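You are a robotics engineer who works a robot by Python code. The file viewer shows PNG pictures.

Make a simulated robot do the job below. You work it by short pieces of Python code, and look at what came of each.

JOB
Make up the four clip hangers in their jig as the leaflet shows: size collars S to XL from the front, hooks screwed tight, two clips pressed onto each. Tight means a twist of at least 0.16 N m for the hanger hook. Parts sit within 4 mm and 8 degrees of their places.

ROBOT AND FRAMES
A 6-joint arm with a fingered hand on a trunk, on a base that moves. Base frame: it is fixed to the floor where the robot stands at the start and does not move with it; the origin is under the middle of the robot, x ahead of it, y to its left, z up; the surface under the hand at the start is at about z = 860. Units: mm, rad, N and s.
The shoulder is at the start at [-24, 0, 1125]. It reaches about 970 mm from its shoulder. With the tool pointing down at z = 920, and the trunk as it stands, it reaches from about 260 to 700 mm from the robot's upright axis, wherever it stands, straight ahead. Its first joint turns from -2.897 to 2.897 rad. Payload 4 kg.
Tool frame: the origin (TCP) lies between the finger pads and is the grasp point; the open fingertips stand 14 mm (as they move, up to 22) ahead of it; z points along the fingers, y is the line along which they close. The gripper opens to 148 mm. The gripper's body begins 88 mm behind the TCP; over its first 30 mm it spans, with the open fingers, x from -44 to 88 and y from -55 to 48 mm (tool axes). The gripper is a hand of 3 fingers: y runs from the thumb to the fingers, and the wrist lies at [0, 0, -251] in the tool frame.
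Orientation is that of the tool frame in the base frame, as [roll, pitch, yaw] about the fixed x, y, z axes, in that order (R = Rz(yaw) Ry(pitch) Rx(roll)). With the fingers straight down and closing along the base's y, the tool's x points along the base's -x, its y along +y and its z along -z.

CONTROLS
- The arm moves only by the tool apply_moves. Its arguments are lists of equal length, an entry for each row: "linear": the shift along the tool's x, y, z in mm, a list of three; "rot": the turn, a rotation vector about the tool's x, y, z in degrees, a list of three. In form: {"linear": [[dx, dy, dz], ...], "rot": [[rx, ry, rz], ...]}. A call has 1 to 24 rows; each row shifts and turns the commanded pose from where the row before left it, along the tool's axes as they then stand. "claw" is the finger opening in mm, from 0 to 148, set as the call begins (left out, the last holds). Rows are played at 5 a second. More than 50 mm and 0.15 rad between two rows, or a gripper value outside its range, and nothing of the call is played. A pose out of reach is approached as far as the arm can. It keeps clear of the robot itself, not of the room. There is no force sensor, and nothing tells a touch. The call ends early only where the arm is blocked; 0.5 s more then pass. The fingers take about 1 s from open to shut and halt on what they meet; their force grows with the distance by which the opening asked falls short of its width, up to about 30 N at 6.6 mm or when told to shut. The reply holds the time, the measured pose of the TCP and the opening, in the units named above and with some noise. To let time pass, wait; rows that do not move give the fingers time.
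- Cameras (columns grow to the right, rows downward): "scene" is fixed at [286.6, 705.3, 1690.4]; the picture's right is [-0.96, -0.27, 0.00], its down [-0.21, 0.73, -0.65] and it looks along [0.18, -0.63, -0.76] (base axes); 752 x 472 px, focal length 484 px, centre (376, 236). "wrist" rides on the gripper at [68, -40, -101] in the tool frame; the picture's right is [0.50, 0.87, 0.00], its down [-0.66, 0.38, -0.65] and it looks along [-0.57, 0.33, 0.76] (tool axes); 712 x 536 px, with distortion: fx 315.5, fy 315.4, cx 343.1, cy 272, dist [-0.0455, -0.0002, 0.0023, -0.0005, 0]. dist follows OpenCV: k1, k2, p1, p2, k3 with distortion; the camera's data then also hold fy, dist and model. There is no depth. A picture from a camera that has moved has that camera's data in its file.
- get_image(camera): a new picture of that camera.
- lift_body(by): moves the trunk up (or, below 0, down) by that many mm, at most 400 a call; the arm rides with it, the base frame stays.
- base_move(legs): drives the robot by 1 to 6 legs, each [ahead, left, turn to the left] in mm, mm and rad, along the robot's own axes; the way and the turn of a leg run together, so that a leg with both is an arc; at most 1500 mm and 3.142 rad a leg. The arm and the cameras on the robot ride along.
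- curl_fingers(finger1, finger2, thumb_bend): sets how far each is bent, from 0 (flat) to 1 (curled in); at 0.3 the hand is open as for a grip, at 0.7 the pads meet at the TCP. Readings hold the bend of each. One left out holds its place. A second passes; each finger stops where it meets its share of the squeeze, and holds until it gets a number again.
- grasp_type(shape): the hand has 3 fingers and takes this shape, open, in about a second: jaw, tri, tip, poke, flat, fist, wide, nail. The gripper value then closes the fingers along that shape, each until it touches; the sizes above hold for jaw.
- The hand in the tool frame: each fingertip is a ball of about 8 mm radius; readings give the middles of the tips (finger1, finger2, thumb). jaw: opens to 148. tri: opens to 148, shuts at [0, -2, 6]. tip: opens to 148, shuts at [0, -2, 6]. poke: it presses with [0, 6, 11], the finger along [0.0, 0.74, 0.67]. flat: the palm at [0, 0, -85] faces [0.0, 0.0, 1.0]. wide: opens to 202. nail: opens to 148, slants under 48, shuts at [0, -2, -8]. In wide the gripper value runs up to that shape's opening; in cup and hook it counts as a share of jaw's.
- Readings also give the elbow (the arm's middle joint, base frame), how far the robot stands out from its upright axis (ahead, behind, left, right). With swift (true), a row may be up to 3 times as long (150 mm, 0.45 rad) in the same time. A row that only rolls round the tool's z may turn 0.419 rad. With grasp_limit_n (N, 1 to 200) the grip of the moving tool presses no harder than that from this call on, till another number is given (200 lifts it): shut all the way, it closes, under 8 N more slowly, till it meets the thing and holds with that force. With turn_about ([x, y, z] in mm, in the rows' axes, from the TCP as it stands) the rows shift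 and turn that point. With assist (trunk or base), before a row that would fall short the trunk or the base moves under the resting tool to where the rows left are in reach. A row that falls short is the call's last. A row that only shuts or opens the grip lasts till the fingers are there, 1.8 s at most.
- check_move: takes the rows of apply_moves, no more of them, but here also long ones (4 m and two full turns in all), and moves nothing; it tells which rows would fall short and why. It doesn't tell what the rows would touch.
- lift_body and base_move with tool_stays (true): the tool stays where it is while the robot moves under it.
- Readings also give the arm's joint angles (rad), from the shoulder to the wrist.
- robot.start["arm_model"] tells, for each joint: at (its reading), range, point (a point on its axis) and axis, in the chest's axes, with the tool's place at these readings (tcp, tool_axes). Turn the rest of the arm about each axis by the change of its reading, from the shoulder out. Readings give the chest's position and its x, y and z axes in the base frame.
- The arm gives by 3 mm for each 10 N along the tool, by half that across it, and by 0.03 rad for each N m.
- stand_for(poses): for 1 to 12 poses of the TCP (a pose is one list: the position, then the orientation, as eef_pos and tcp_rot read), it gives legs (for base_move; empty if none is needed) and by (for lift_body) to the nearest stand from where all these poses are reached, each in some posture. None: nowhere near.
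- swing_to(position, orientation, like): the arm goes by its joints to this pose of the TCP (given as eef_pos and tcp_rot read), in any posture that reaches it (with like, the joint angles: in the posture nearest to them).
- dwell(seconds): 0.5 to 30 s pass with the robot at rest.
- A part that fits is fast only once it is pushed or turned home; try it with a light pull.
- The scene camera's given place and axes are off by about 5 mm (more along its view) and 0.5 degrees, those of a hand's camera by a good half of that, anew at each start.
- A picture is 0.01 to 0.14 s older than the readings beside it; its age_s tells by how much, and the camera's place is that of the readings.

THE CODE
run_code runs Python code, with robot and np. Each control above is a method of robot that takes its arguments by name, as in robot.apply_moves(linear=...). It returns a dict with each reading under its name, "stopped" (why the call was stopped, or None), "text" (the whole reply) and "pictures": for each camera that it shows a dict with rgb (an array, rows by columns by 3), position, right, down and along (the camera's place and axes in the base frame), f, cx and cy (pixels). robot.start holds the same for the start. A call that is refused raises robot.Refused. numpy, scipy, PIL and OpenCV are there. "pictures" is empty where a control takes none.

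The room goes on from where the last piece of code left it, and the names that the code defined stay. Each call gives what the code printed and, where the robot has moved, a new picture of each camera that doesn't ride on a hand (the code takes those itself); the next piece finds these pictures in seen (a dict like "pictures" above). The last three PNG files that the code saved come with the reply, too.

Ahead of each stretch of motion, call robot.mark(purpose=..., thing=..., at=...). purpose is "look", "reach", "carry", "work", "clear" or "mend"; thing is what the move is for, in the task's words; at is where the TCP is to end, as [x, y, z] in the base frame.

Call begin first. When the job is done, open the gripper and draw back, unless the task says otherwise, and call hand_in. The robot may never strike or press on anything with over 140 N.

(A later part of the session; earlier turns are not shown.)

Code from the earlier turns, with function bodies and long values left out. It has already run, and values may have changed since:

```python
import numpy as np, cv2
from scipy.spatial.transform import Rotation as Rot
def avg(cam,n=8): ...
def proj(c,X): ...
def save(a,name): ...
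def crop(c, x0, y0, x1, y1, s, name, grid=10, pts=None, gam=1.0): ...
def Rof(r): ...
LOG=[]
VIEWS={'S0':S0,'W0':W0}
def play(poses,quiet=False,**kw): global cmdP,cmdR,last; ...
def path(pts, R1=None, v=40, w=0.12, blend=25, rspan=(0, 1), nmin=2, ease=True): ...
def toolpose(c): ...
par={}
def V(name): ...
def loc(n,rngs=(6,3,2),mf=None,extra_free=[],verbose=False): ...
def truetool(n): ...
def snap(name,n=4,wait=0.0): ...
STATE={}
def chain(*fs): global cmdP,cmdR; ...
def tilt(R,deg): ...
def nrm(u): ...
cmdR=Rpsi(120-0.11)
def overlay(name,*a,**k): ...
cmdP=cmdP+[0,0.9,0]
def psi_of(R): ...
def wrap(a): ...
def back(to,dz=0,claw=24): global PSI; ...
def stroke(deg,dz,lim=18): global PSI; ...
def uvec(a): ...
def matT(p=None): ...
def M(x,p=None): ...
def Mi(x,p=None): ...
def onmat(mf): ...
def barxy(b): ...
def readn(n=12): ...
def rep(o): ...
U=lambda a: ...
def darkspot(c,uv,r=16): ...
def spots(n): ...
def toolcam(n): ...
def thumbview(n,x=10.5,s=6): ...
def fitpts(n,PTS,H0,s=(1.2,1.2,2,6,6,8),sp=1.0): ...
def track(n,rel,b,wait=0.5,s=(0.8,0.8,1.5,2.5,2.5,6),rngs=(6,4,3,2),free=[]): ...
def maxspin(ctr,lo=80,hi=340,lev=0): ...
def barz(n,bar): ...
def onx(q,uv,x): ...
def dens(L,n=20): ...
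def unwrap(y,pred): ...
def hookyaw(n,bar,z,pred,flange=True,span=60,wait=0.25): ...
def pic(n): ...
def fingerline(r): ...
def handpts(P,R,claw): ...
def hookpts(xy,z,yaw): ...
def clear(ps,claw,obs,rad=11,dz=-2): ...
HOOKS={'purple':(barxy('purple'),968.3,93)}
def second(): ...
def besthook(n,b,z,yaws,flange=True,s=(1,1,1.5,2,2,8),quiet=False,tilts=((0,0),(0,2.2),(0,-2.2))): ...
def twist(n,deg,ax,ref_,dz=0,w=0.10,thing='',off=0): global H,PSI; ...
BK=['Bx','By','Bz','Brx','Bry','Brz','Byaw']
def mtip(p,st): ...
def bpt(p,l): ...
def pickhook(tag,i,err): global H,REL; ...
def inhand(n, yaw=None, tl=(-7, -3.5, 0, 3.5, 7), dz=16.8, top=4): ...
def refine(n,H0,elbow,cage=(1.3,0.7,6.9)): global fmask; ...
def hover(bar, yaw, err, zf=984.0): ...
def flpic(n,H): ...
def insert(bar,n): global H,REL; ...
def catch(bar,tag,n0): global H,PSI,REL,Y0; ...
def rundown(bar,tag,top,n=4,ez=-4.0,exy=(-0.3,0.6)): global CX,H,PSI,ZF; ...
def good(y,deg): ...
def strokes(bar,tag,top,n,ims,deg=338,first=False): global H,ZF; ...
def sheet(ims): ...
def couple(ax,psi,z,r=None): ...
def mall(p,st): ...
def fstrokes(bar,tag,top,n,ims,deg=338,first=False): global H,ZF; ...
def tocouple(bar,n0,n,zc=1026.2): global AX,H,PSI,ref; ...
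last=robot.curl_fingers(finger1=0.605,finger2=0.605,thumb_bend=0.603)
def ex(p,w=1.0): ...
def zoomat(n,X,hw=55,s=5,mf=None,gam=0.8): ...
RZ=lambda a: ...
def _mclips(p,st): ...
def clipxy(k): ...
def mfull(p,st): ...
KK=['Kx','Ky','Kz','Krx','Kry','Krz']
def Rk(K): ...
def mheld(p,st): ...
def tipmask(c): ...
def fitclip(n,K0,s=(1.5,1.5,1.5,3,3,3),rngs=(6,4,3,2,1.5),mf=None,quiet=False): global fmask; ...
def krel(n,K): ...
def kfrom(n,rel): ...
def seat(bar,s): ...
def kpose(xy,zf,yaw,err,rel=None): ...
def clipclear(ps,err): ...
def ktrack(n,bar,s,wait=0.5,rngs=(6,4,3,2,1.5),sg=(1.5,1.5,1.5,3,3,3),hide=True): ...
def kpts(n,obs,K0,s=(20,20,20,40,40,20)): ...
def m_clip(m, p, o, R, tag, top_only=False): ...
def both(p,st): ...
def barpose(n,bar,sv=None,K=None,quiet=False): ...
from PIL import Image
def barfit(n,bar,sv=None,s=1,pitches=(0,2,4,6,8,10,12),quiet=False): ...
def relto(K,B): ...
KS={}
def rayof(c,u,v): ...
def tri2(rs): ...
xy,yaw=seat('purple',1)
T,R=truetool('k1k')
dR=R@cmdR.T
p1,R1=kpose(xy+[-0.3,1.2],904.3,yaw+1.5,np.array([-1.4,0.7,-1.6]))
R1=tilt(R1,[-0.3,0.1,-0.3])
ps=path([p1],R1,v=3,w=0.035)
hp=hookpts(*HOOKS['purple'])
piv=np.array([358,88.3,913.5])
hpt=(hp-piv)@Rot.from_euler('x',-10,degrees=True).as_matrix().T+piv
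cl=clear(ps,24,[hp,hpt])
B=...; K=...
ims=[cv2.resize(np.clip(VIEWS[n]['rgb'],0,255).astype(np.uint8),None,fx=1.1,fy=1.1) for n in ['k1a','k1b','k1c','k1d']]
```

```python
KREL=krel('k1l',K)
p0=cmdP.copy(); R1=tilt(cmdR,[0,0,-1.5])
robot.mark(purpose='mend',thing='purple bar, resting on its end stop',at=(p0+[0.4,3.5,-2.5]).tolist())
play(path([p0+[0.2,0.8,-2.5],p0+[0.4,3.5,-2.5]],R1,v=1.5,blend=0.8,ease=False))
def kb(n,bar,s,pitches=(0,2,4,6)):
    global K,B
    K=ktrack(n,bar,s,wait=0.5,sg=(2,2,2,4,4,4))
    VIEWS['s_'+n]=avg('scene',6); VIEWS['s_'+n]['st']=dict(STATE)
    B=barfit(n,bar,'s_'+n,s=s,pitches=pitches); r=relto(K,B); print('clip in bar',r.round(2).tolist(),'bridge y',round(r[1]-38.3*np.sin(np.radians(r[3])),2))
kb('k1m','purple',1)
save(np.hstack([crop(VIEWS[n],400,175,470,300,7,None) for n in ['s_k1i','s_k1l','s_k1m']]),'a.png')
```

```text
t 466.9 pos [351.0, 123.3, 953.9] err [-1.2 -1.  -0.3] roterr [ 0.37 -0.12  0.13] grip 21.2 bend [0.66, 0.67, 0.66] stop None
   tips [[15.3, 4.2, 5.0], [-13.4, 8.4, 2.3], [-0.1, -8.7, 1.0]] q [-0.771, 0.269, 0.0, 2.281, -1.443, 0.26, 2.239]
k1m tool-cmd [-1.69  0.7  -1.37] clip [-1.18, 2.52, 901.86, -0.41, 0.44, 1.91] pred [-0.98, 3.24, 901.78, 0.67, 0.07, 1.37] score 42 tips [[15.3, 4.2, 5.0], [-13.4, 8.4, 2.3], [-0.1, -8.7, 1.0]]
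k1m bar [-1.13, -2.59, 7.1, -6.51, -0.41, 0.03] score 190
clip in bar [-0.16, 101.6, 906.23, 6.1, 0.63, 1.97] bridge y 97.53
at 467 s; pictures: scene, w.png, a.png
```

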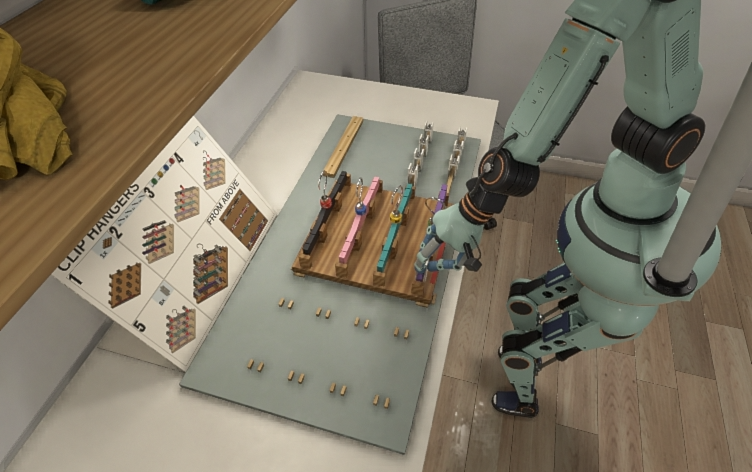

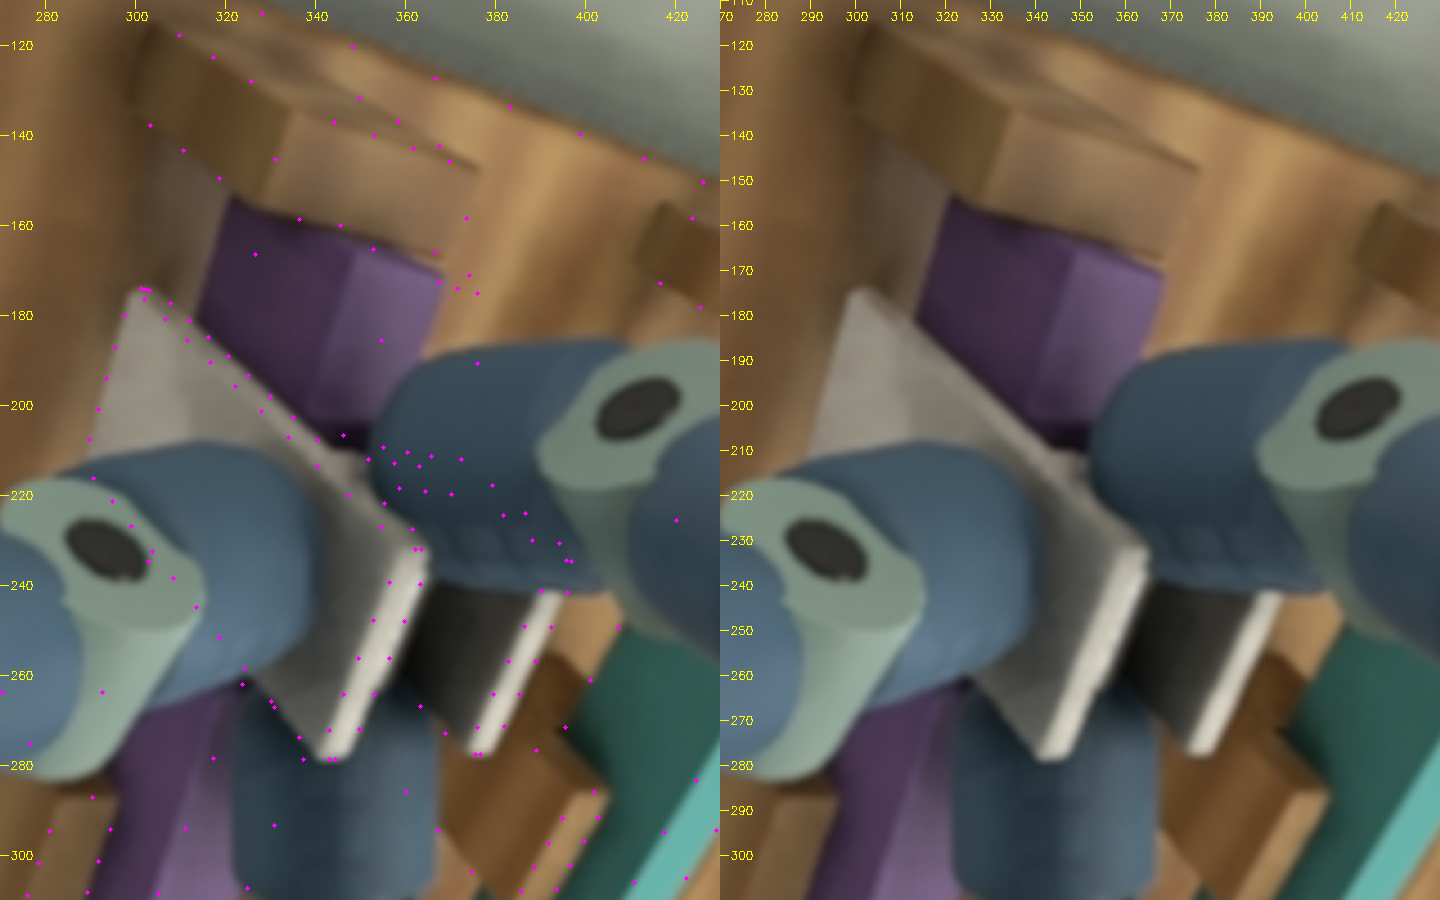

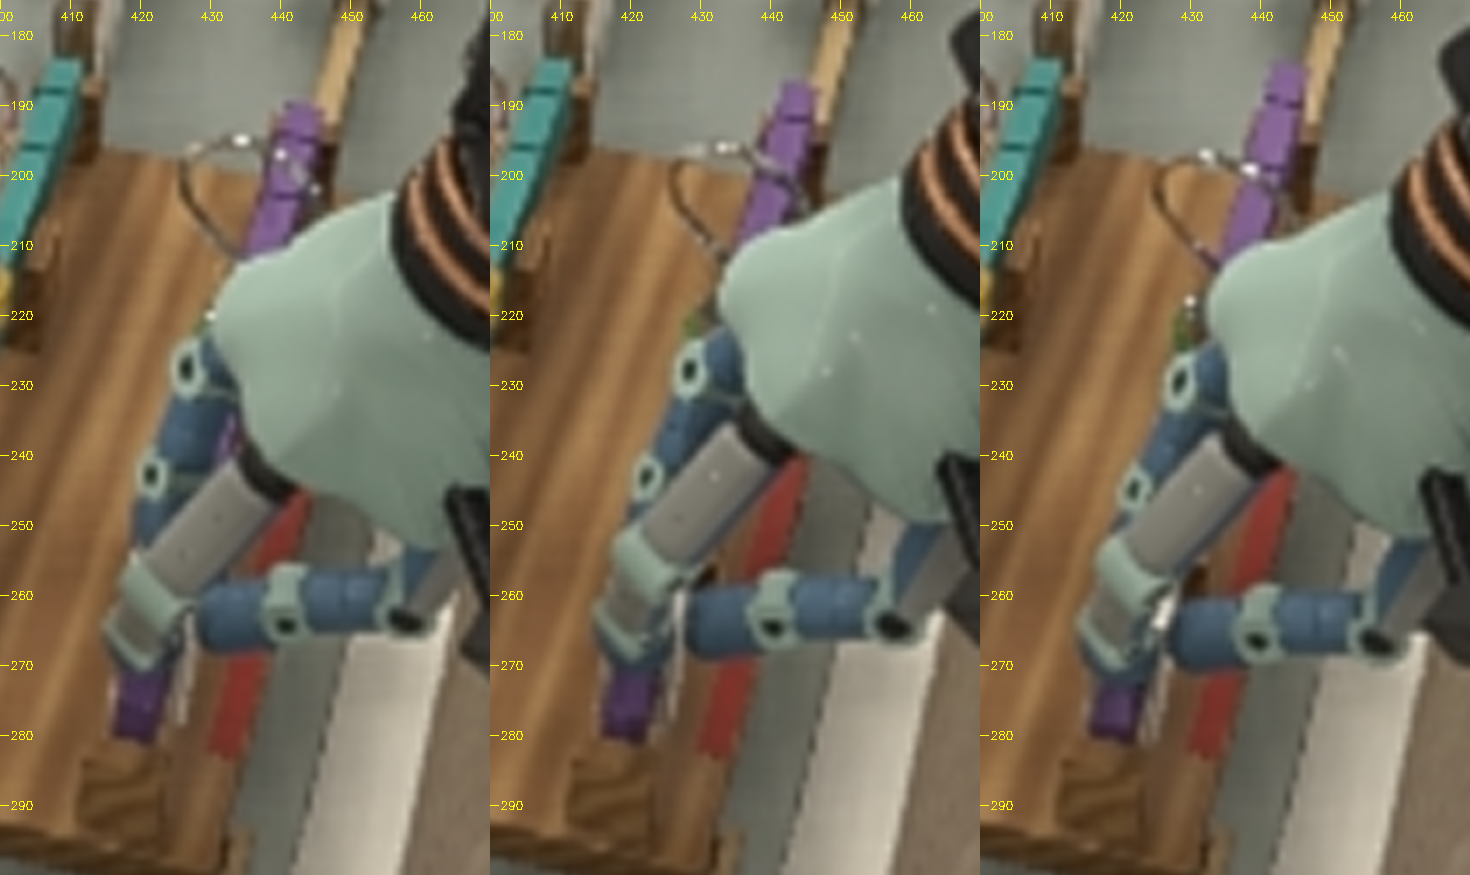

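```python
KS['k1m']=(K,B)
rel=krel('k1m',K); Kc,sc=fitclip('k1l',kfrom('k1l',rel),s=(3,3,3,5,5,5),rngs=(8,6,4,3,2,1.5),quiet=True); KS['k1l']=(Kc,barfit('k1l','purple','s_k1l',pitches=(2,4),quiet=True))
for n in ['k1i','k1j','k1k','k1l','k1m']:
    Kc,B_=KS[n]; T,R=truetool(n); tips=VIEWS[n]['tips']@R.T+T
    th=B_[3]; Rr=Rot.from_euler('x',th,degrees=True).as_matrix(); piv=np.array([B_[0],barxy('purple')[1]+61.7,913.55])
    o=B_[:3].copy(); o[2]+= -( (piv-o)@Rr )[2]*-1 if False else 0
    dz=(Rr.T@(piv-o))[2]
    g=lambda X:(Rr.T@(X-o))+[0,0,913.55-dz]
    br=[g(Kc[:3]+Rk(Kc)@[0,y,38.3]) for y in (-10.6,0,10.6)]
    print(n,'pitch',round(th,1),'dz',round(dz,1),'f1',g(tips[0]).round(1),'f2',g(tips[1]).round(1),'th',g(tips[2]).round(1),'bridge',np.round(br,1)[:,1:].tolist())
    print('     tips in clip',((tips-Kc[:3])@Rk(Kc)).round(1).tolist())
n='k1m'; T,R=truetool(n); tips=VIEWS[n]['tips']@R.T+T; c=V(n); P=[]
for t in tips:
    d=nrm(t-c['position']); a=nrm(np.cross(d,[0,0,1])); b_=np.cross(d,a)
    P+= [t+8*(a*np.cos(x)+b_*np.sin(x)) for x in np.linspace(0,6.28,30)]
save(crop(VIEWS[n],270,150,430,330,6,None,pts=proj(c,np.array(P)),gam=0.7),'a.png')
```

```text
k1i pitch -0.1 dz -0.9 f1 [ -1.3 108.  954.4] f2 [5.000e-01 7.880e+01 9.531e+02] th [-16.1  93.6 949.8] bridge [[83.5, 942.7], [94.1, 942.4], [104.6, 942.1]]
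     tips in clip [[-1.9, 13.6, 50.7], [-0.6, -15.6, 48.5], [-16.9, -0.3, 45.6]]
k1j pitch -5.1 dz -0.6 f1 [ -2.7 106.5 955.7] f2 [7.000e-01 7.790e+01 9.525e+02] th [-16.5  92.6 950.2] bridge [[83.4, 942.8], [94.0, 942.9], [104.6, 943.0]]
     tips in clip [[-2.6, 12.7, 50.9], [-0.7, -16.1, 48.0], [-17.1, -0.5, 45.6]]
k1k pitch -11.0 dz 0.8 f1 [ -4.4 105.8 958. ] f2 [ -1.4  76.7 952.8] th [-17.9  90.8 950.9] bridge [[83.1, 943.1], [93.6, 943.6], [104.2, 944.2]]
     tips in clip [[-2.0, 13.0, 52.0], [-1.3, -16.4, 48.4], [-16.6, -1.2, 45.7]]
k1l pitch -3.8 dz 0.3 f1 [ -1.2 107.  958. ] f2 [-1.000e-01  7.810e+01  9.526e+02] th [-15.4  93.6 952.3] bridge [[84.8, 943.3], [95.4, 944.1], [105.9, 944.8]]
     tips in clip [[-1.5, 12.7, 51.4], [-1.8, -16.5, 48.1], [-16.4, -0.4, 46.6]]
k1m pitch -6.5 dz 0.2 f1 [ -1.2 108.7 958.8] f2 [-5.000e-01  8.020e+01  9.532e+02] th [-15.6  95.8 952.1] bridge [[87.0, 943.0], [97.5, 944.1], [108.1, 945.2]]
     tips in clip [[-1.8, 12.8, 51.7], [-1.9, -16.3, 49.2], [-16.5, -0.5, 46.3]]
Traceback (most recent call last):
  File "code191", line 14, in <module>
    d=nrm(t-c['position']); a=nrm(np.cross(d,[0,0,1])); b_=np.cross(d,a)
  File "code36", line 13, in nrm
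    a=u[...,0]/(u[...,1]+10); lo,hi=np.percentile(a[45:150,30:190],[15,99]); return np.clip((a-lo)/(hi-lo),0,1.1)*230
                                                  ~^^^^^^^^^^^^^^^
IndexError: invalid index to scalar variable.
at 467 s; pictures: none, as the robot has not moved
```

```python
def setB(B):
    for k,v in zip(BK,B): par[k]=v
def setK(K):
    for k,v in zip(KK,K): par[k]=v
def mbk(p,st):
    a=mtip(p,st); h=mheld(p,st); a.P=np.vstack([a.P,h.P]); a.T=np.vstack([a.T,h.T]); a.tag=np.r_[a.tag,h.tag]; a.occ=a.occ+h.occ; return a
def wire(n,B,Kc,box,s,gam=0.6):
    c=V(n); im=crop(VIEWS[n],*box,s,None,gam=gam); RB=Rk(B); t=5.78; L=124.69
    def ln(a,b,R,o,col):
        X=np.linspace(a,b,40)@R.T+o; uv=(proj(c,X)-box[:2])*s
        for u in uv[::2]: cv2.circle(im,(int(round(u[0])),int(round(u[1]))),1,col,-1)
    for a,b in [((-t,L,0),(-t,L,24.7)),((-t,L,24.7),(t,L,24.7)),((t,L,24.7),(t,100,24.7)),((-t,L,24.7),(-t,100,24.7)),((-t,L,0),(-t,95,0))]+[((-t,y,z),(t,y,z)) for y,z in ((109.57,24.7),(109.57,27.25),(107.39,27.25))]: ln(np.array(a),np.array(b),RB,B[:3],(0,255,255))
    w=10.61
    for a,b in [((-10.2,w,0),(-10.2,w,56.4)),((-6.9,w,0),(-6.9,w,56.4)),((-6.9,w,38.3),(6.9,w,38.3)),((-10.2,w,0),(-10.2,-w,0)),((-10.2,w,56.4),(-10.2,-w,56.4)),((10.2,w,56.4),(10.2,-w,56.4)),((-10.2,-w,0),(-10.2,-w,56.4))]: ln(np.array(a),np.array(b),Rk(Kc),Kc[:3],(255,0,255))
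    return im
box=np.array([280,130,400,290])
save(np.hstack([wire(n,KS[n][1],KS[n][0],box,6.5) for n in ['k1l','k1m']]),'a.png')
save(np.hstack([wire(n,KS[n][1],KS[n][0],box,6.5) for n in ['k1i','k1k']]),'b.png')
```

```text
at 467 s; pictures: a.png, b.png
```

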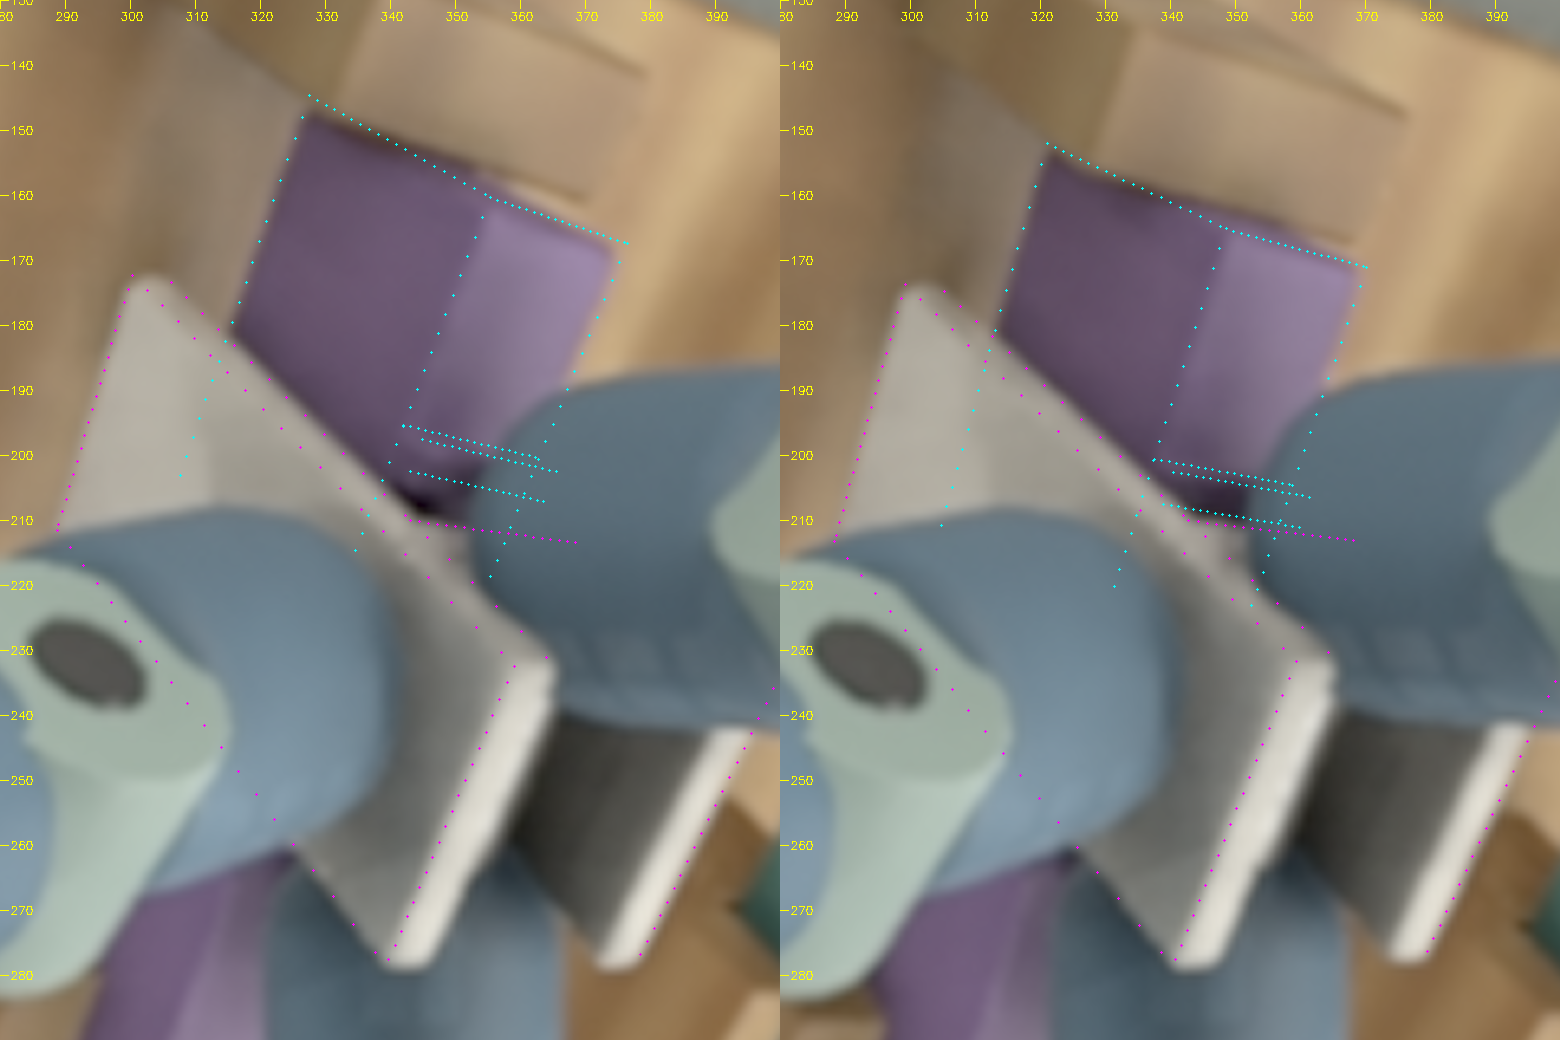

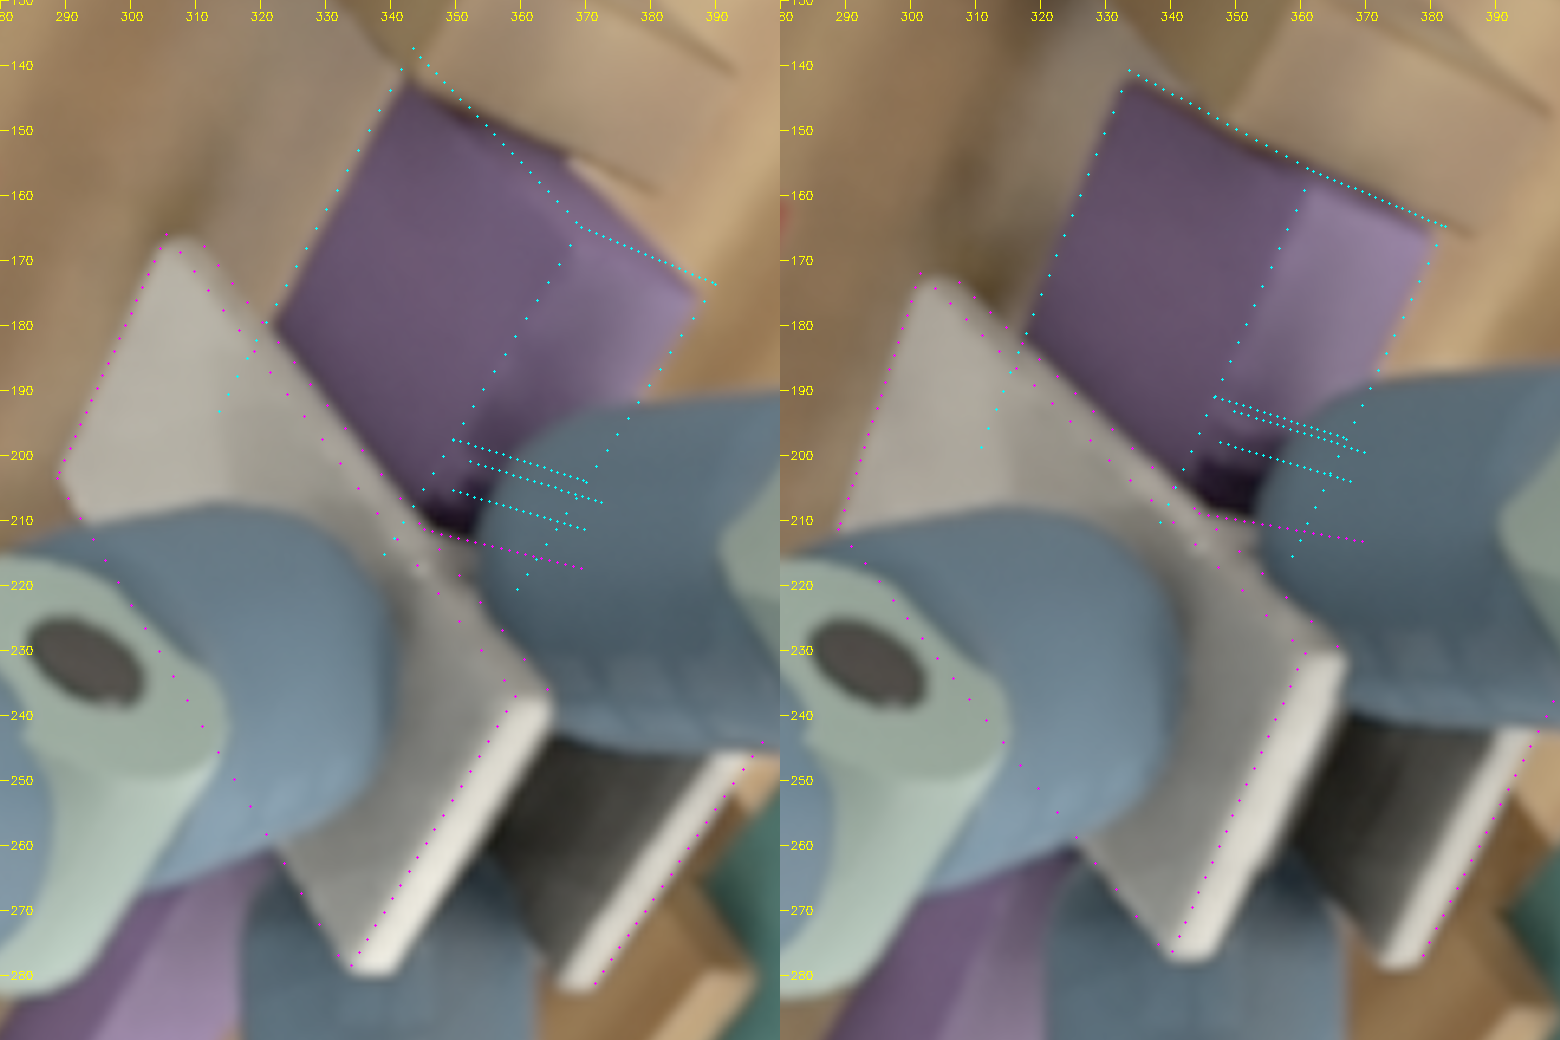

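```python
K=KS['k1m'][0]; KREL=krel('k1m',K)
T,R=truetool('k1m'); cc=K[:3]+Rk(K)@[0,0,35]-(T-cmdP)
def about(c,deg,P=None,R=None):
    P=cmdP if P is None else P; R=cmdR if R is None else R
    Q=Rot.from_rotvec(np.radians(deg)).as_matrix(); return c+Q@(P-c),Q@R
pa,Ra=about(cc+[0,0,0],[0,0,8.5]); pa=pa+[0.5,0,0.5]
ps=chain(lambda:path([pa],Ra,v=3,w=0.06,ease=False),lambda:path([pa+[0,2.8,0],pa+[0,2.8,2.5]],v=1.5,blend=0.6,ease=False))
print(len(ps),clear(ps[-1:],24,[hookpts(*HOOKS['purple']),hpt]))
robot.mark(purpose='mend',thing='purple bar, resting on its end stop',at=ps[-1][0].tolist())
play(ps)
KREL=(KREL[0],(Rot.from_rotvec(cmdR.T@np.radians([0,0,-3])).as_matrix())@KREL[1])
kb('k1n','purple',1); KS['k1n']=(K,B)
save(np.hstack([crop(VIEWS[n],400,175,470,300,7,None) for n in ['s_k1i','s_k1m','s_k1n']]),'a.png')
```

```text
7 [[33.  12.7]]
t 468.6 pos [352.0, 125.8, 955.7] err [-1.1 -0.  -1.5] roterr [-0.11 -0.39  0.16] grip 21.2 bend [0.67, 0.66, 0.66] stop None
   tips [[13.6, 4.7, 5.6], [-14.3, 6.8, 3.6], [-0.1, -10.2, 1.9]] q [-0.73, 0.253, 0.0, 2.292, -1.475, 0.176, 2.101]
k1n tool-cmd [-1.9  -0.82 -2.24] clip [-1.86, 4.78, 903.39, 1.86, 0.91, 3.3] pred [-1.09, 3.4, 903.98, -0.75, 0.41, 7.5] score 40 tips [[13.6, 4.7, 5.6], [-14.3, 6.8, 3.6], [-0.1, -10.2, 1.9]]
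k1n bar [-1.58, -2.36, 6.18, -5.23, 0.77, -0.03] score 203
clip in bar [-0.17, 103.21, 906.58, 7.04, -0.17, 3.32] bridge y 98.51
at 469 s; pictures: scene, w.png, a.png
```

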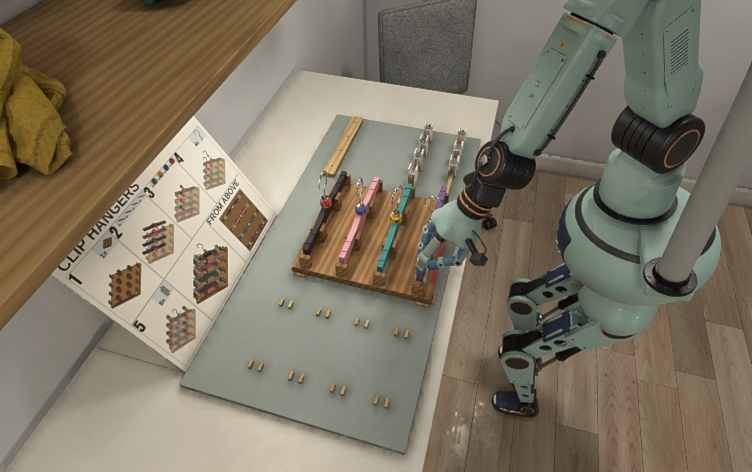

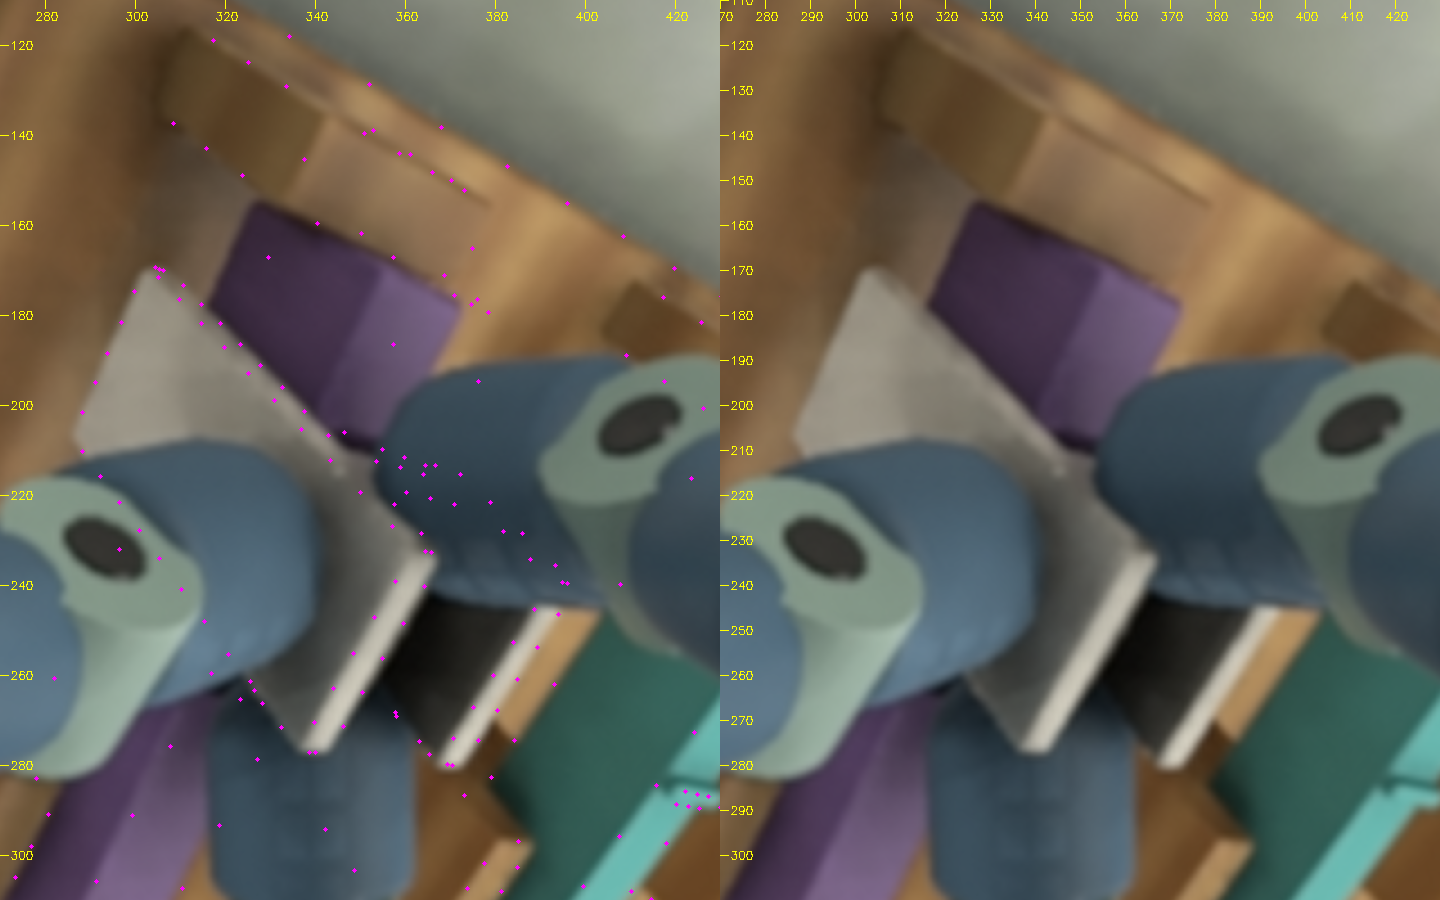

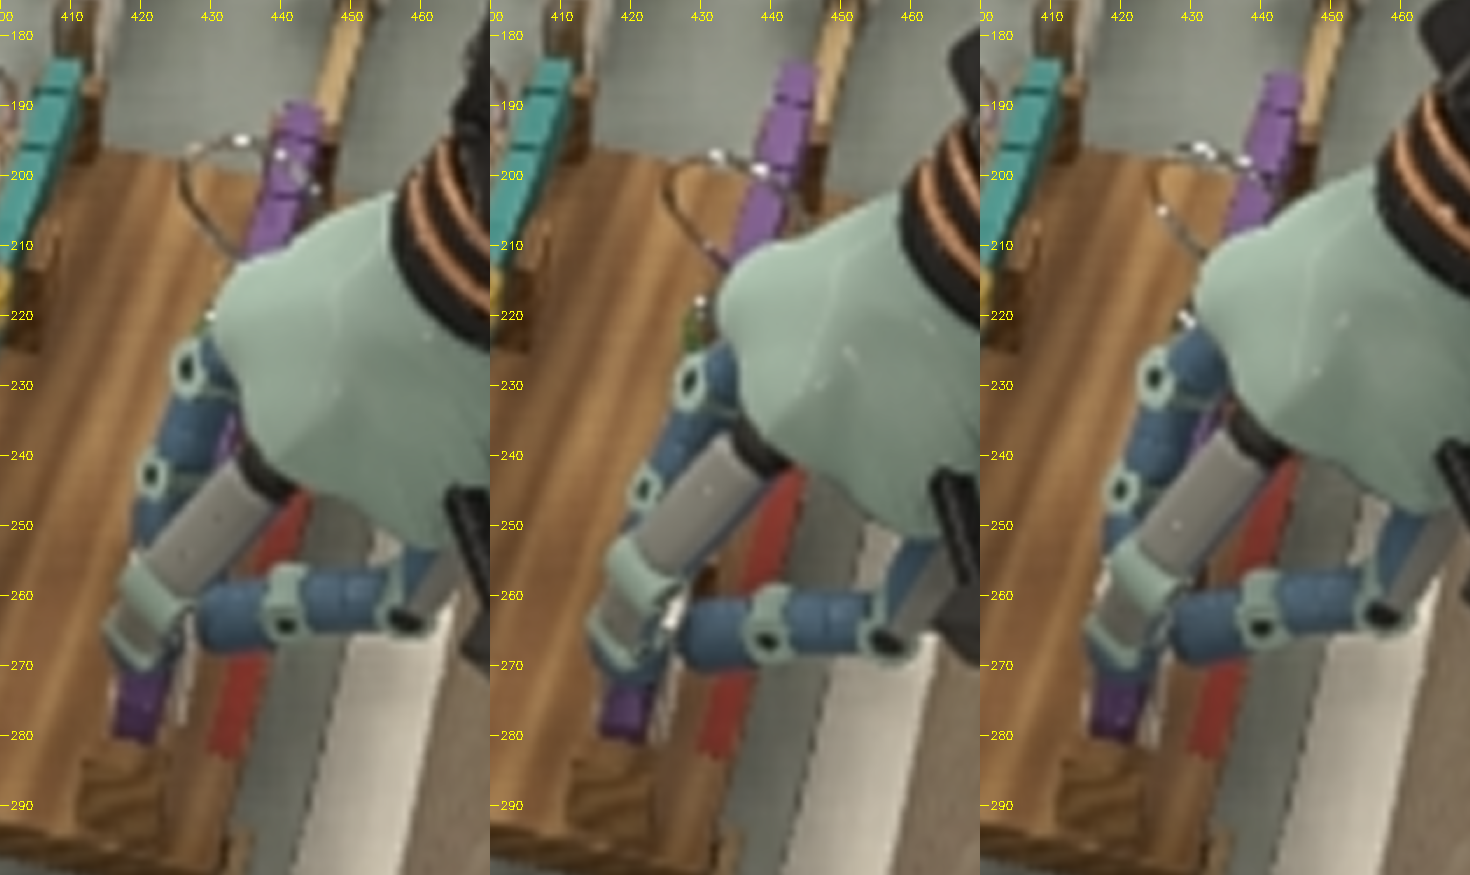

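```python
def boxedges(lo,hi):
    E=[]
    for i in range(3):
        j,k=[a for a in range(3) if a!=i]
        for u in (lo[j],hi[j]):
            for v in (lo[k],hi[k]):
                a=np.zeros(3);b=np.zeros(3);a[i],b[i]=lo[i],hi[i];a[j]=b[j]=u;a[k]=b[k]=v;E.append((a,b))
    return E
def jigpt(i,X):
    X=np.atleast_2d(X); Q=X[:,:2]+[(i-1.5)*par['pitch'],0]; Q=Q@RZ(par['jth'])[:2,:2].T+[par['jx'],par['jy']]
    return np.c_[np.array([M(q) for q in Q]),X[:,2]]
def wire2(n,B,i,box,s,gam=0.6):
    c=V(n); im=crop(VIEWS[n],*box,s,None,gam=gam); RB=Rk(B); t=5.78; L=124.69
    def dr(X,col):
        for u in (proj(c,X)-box[:2])*s: cv2.circle(im,(int(round(u[0])),int(round(u[1]))),1,col,-1)
    for a,b in boxedges((-t,-L,0),(t,L,24.7)): dr(np.linspace(a,b,int(np.linalg.norm(a-b)/1.5)+2)@RB.T+B[:3],(0,255,255))
    for lo,hi in [((-11.6,126.13,888.1),(11.6,135.4,922.25)),((-11.6,-135.4,888.1),(11.6,-126.13,922.25)),((-14.24,38.3,888.1),(-6.78,61.7,928.3)),((-14.24,-61.7,888.1),(-6.78,-38.3,928.3)),((6.78,-61.7,912),(14.24,-38.3,928.3))]:
        for a,b in boxedges(lo,hi): dr(jigpt(i,np.linspace(a,b,14)),(255,255,0))
    return im
save(wire2('k1n',B,0,np.array([290,105,400,215]),9),'a.png')
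save(np.hstack([wire2('k1n',B,0,np.array([180,280,330,480]),5),crop(VIEWS['k1n'],180,280,330,480,5,None,gam=0.6)]),'b.png')
print(jigpt(0,[[0,0,0]]),barxy('purple'),B.round(2))
for l in LOG[-5:]: print(l[0].round(1),np.round(np.array(l[2]['eef_pos'])-l[0],1),np.degrees(Rot.from_matrix(Rof(l[2])@l[1].T).as_rotvec()).round(2))
```

```text
[[358.42789146  26.76759268   0.        ]] [360.05697864  29.55919617] [ 3.5848e+02  2.7200e+01  9.1973e+02 -5.2300e+00  7.7000e-01 -4.3000e-01]
[351.8 121.4 952.6] [-0.8  0.7  1.6] [ 0.24 -0.19  0.29]
[351.8 120.9 948.6] [-1.2  0.9  3.3] [ 0.3  -0.36  0.16]
[351.8 120.8 956.7] [-0.8  0.2 -0.2] [-0.03 -0.15  0.16]
[352.2 124.3 954.2] [-1.2 -1.  -0.3] [ 0.37 -0.12  0.13]
[353.1 125.8 957.2] [-1.1 -0.  -1.5] [-0.11 -0.39  0.16]
at 469 s; pictures: a.png, b.png
```

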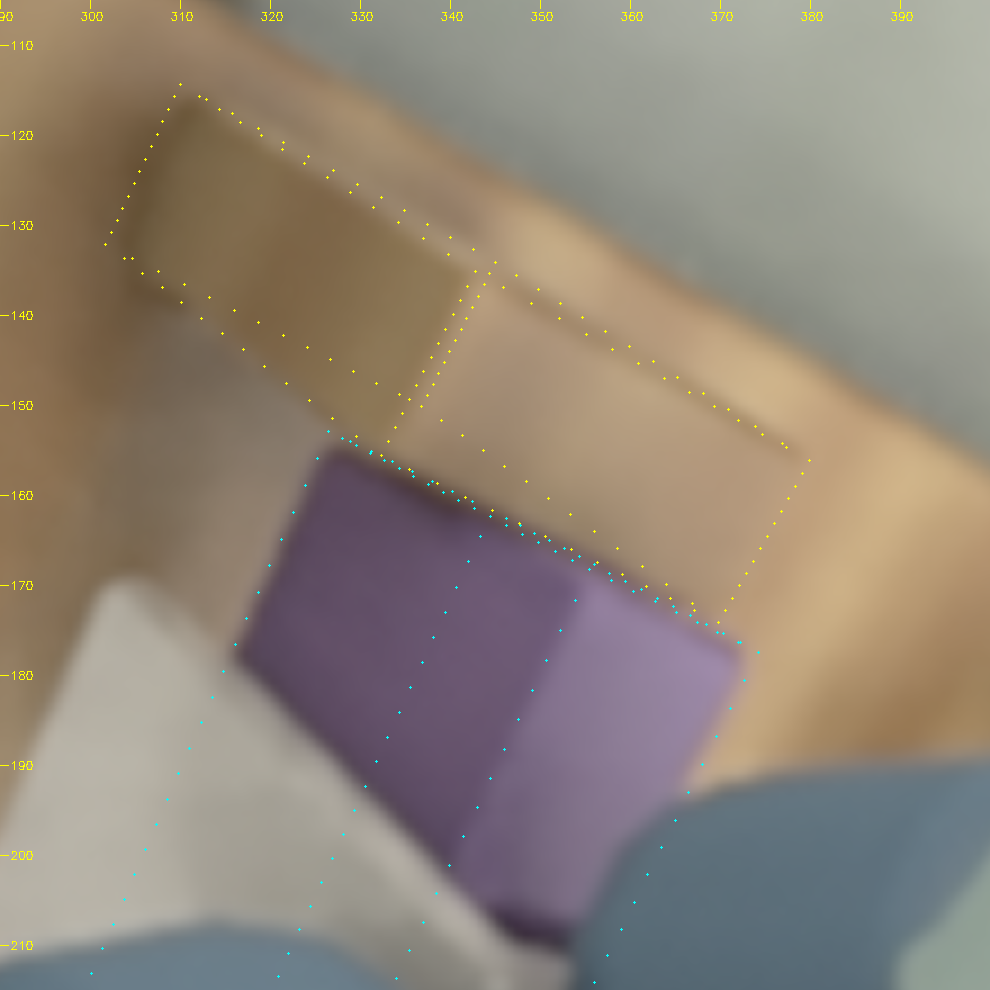

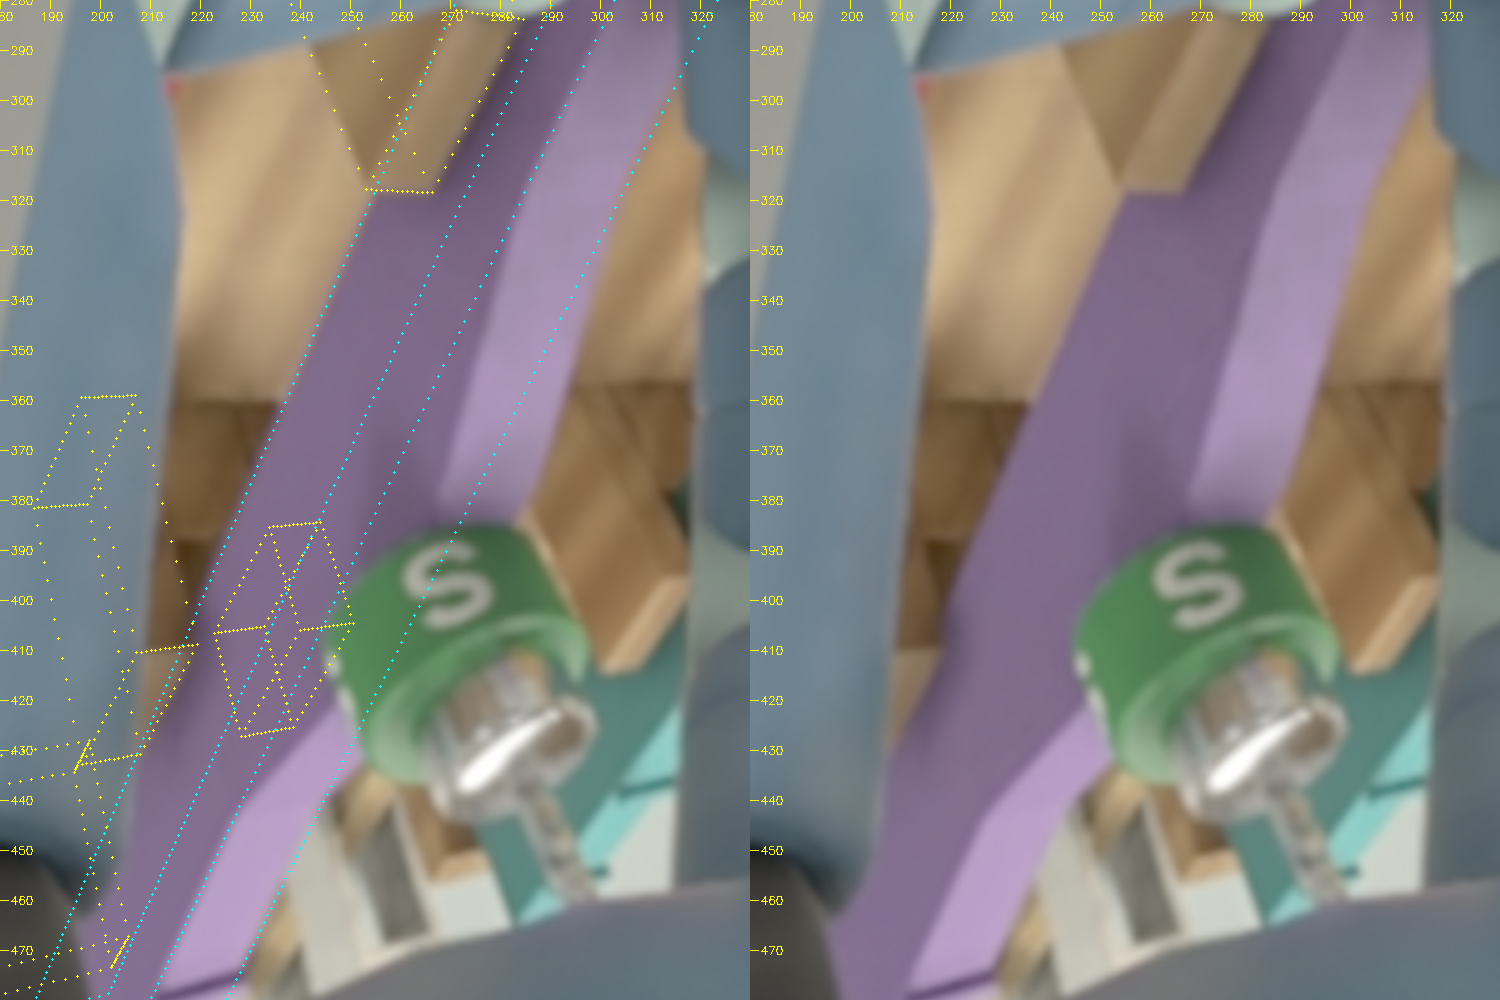

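```python
un=lambda v:v/np.linalg.norm(v)
BI={'purple':0,'teal':1,'pink':2,'black':3}
for b in BI: print(b,barxy(b).round(2),jigpt(BI[b],[[0,0,0]])[0,:2].round(2),round(par[b+'Jth'],2))
q=Mi(jigpt(0,[[0,0.3,0]])[0]); par['purpleJx'],par['purpleJy'],par['purpleJth']=q[0],q[1],par['jth']
def balls(n,r=8):
    T,R=truetool(n); tips=VIEWS[n]['tips']@R.T+T; c=V(n); P=[]
    for t in tips:
        d=un(t-c['position']); a=un(np.cross(d,[0,0,1])); b_=np.cross(d,a)
        P+= [t+r*(a*np.cos(x)+b_*np.sin(x)) for x in np.linspace(0,6.28,30)]
    return proj(c,np.array(P))
save(np.hstack([crop(VIEWS[n],250,160,440,330,4,None,pts=balls(n),gam=0.7) for n in ['k1b','k1n']]),'a.png')
print(VIEWS['k1b']['tips'])
```

```text
purple [360.06  29.56] [358.43  26.77] 0.12
teal [439.11  25.65] [438.42  26.  ] -0.03
pink [518.91  24.56] [518.41  25.24] -0.09
black [598.22  24.31] [598.4   24.47] -0.03
[[ 24.6  15.1   5.5]
 [-25.2  14.5   5.7]
 [  0.6 -29.3   5.7]]
at 469 s; pictures: a.png
```

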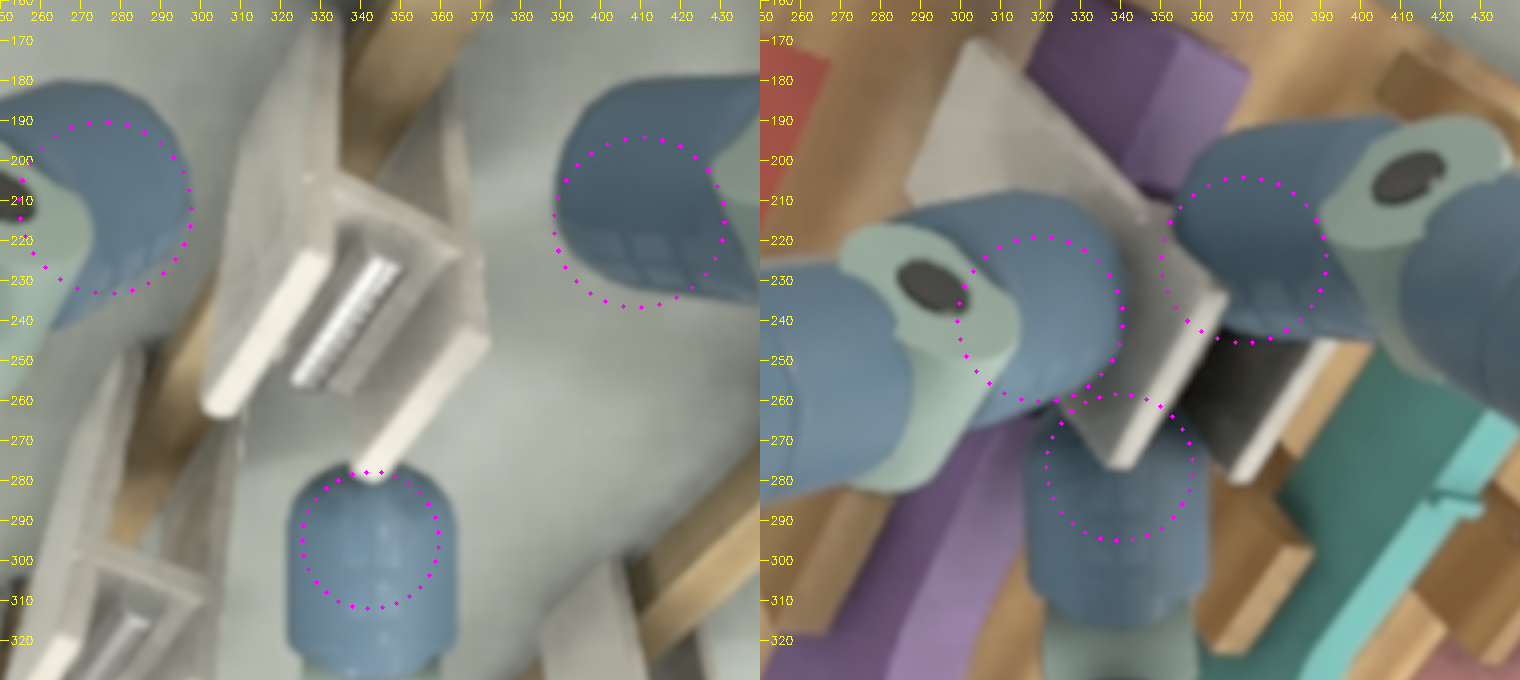

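```python
K=KS['k1n'][0]; KREL=krel('k1n',K); T,R=truetool('k1n'); e=T-cmdP
br=K[:3]+Rk(K)@[0,0,38.3]; xy,yaw=seat('purple',1); print('bridge',br.round(2),'seat',xy.round(2),yaw)
pa,Ra=about(br-e,[-3,0,-5.5])
e2=np.array([-1.6,0.9,-2.2])
pa=pa+np.r_[xy+[-0.3,0.4]-br[:2],0]+(e-e2)
f2=pa+e2+Ra@VIEWS['k1n']['tips'][1]; pa[2]+=953.9-f2[2]
print(pa.round(1),'feet',(pa+e2+Ra@KREL[0]).round(1))
robot.mark(purpose='mend',thing='purple bar, tipped while pressing the clip',at=pa.tolist())
play(path([cmdP+[0,-0.5,2.5],pa],Ra,v=2,w=0.04,blend=1,ease=False))
def ktrack(n,bar,s,wait=0.5,rngs=(6,4,3,2,1.5),sg=(1.5,1.5,1.5,3,3,3),pic=True):
    c=snap(n,6,wait); T0,R0_=toolpose(c); K0=np.r_[T0+R0_@KREL[0],Rot.from_matrix(R0_@KREL[1]).as_euler('xyz',degrees=True)]
    hull=cv2.convexHull(np.int32(proj(V(n),np.array([[x,y,z] for x in (-13,13) for y in (-14,14) for z in (-2,58)])@Rk(K0).T+K0[:3]))); c['mask']=[hull[:,0]]
    loc(n,(5,3,2),mf=mfull); T,R=truetool(n); K0=kfrom(n,KREL)
    K,sc=fitclip(n,K0,s=sg,rngs=rngs,quiet=True); xy,yaw=seat(bar,s)
    f=lambda K:np.r_[K[:2]-xy,K[2],K[3:5],K[5]-yaw].round(2).tolist()
    print(n,'tool-cmd',(T-cmdP).round(2),'clip',f(K),'pred',f(K0),'score',round(sc),'tips',last['fingertips'])
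    def both(p,st):
        a=mfull(p,st); h=mheld(p,st); a.P=np.vstack([a.P,h.P]); a.T=np.vstack([a.T,h.T]); a.tag=np.r_[a.tag,h.tag]; a.occ=a.occ+h.occ; return a
    if pic: save(np.hstack([overlay(n,(270,110,430,310),4.5,None,mf=both,gam=0.9),crop(c,270,110,430,310,4.5,None,gam=0.9)]),'w.png')
    return K
kb('k1o','purple',1); KS['k1o']=(K,B)
save(np.hstack([crop(VIEWS[n],400,175,470,300,7,None) for n in ['s_k1i','s_k1n','s_k1o']]),'a.png')
```

```text
bridge [359.54 128.12 941.66] seat [359.34 122.06] -0.5482196090071796
[352.1 119.9 958.9] feet [358.1 121.7 905. ]
t 470.0 pos [352.3, 120.6, 958.1] err [ 0.2  0.7 -0.8] roterr [ 0.11 -0.24  0.05] grip 21.0 bend [0.67, 0.66, 0.66] stop None
   tips [[14.7, 5.5, 6.0], [-14.3, 6.8, 3.6], [0.4, -9.1, 2.3]] q [-0.771, 0.258, 0.0, 2.264, -1.255, 0.284, 1.983]
k1o tool-cmd [-1.09  1.49 -1.79] clip [-0.7, 0.69, 905.3, -0.32, 1.57, -0.4] pred [-0.53, 0.4, 905.44, -0.97, 1.03, -2.19] score 43 tips [[14.7, 5.5, 6.0], [-14.3, 6.8, 3.6], [0.4, -9.1, 2.3]]
k1o bar [-0.15, 0.03, 0.33, 0.13, 0.14, 0.17] score 217
clip in bar [-0.26, 95.64, 904.75, -0.45, 1.43, -0.57] bridge y 95.94
at 470 s; pictures: scene, w.png, a.png
```

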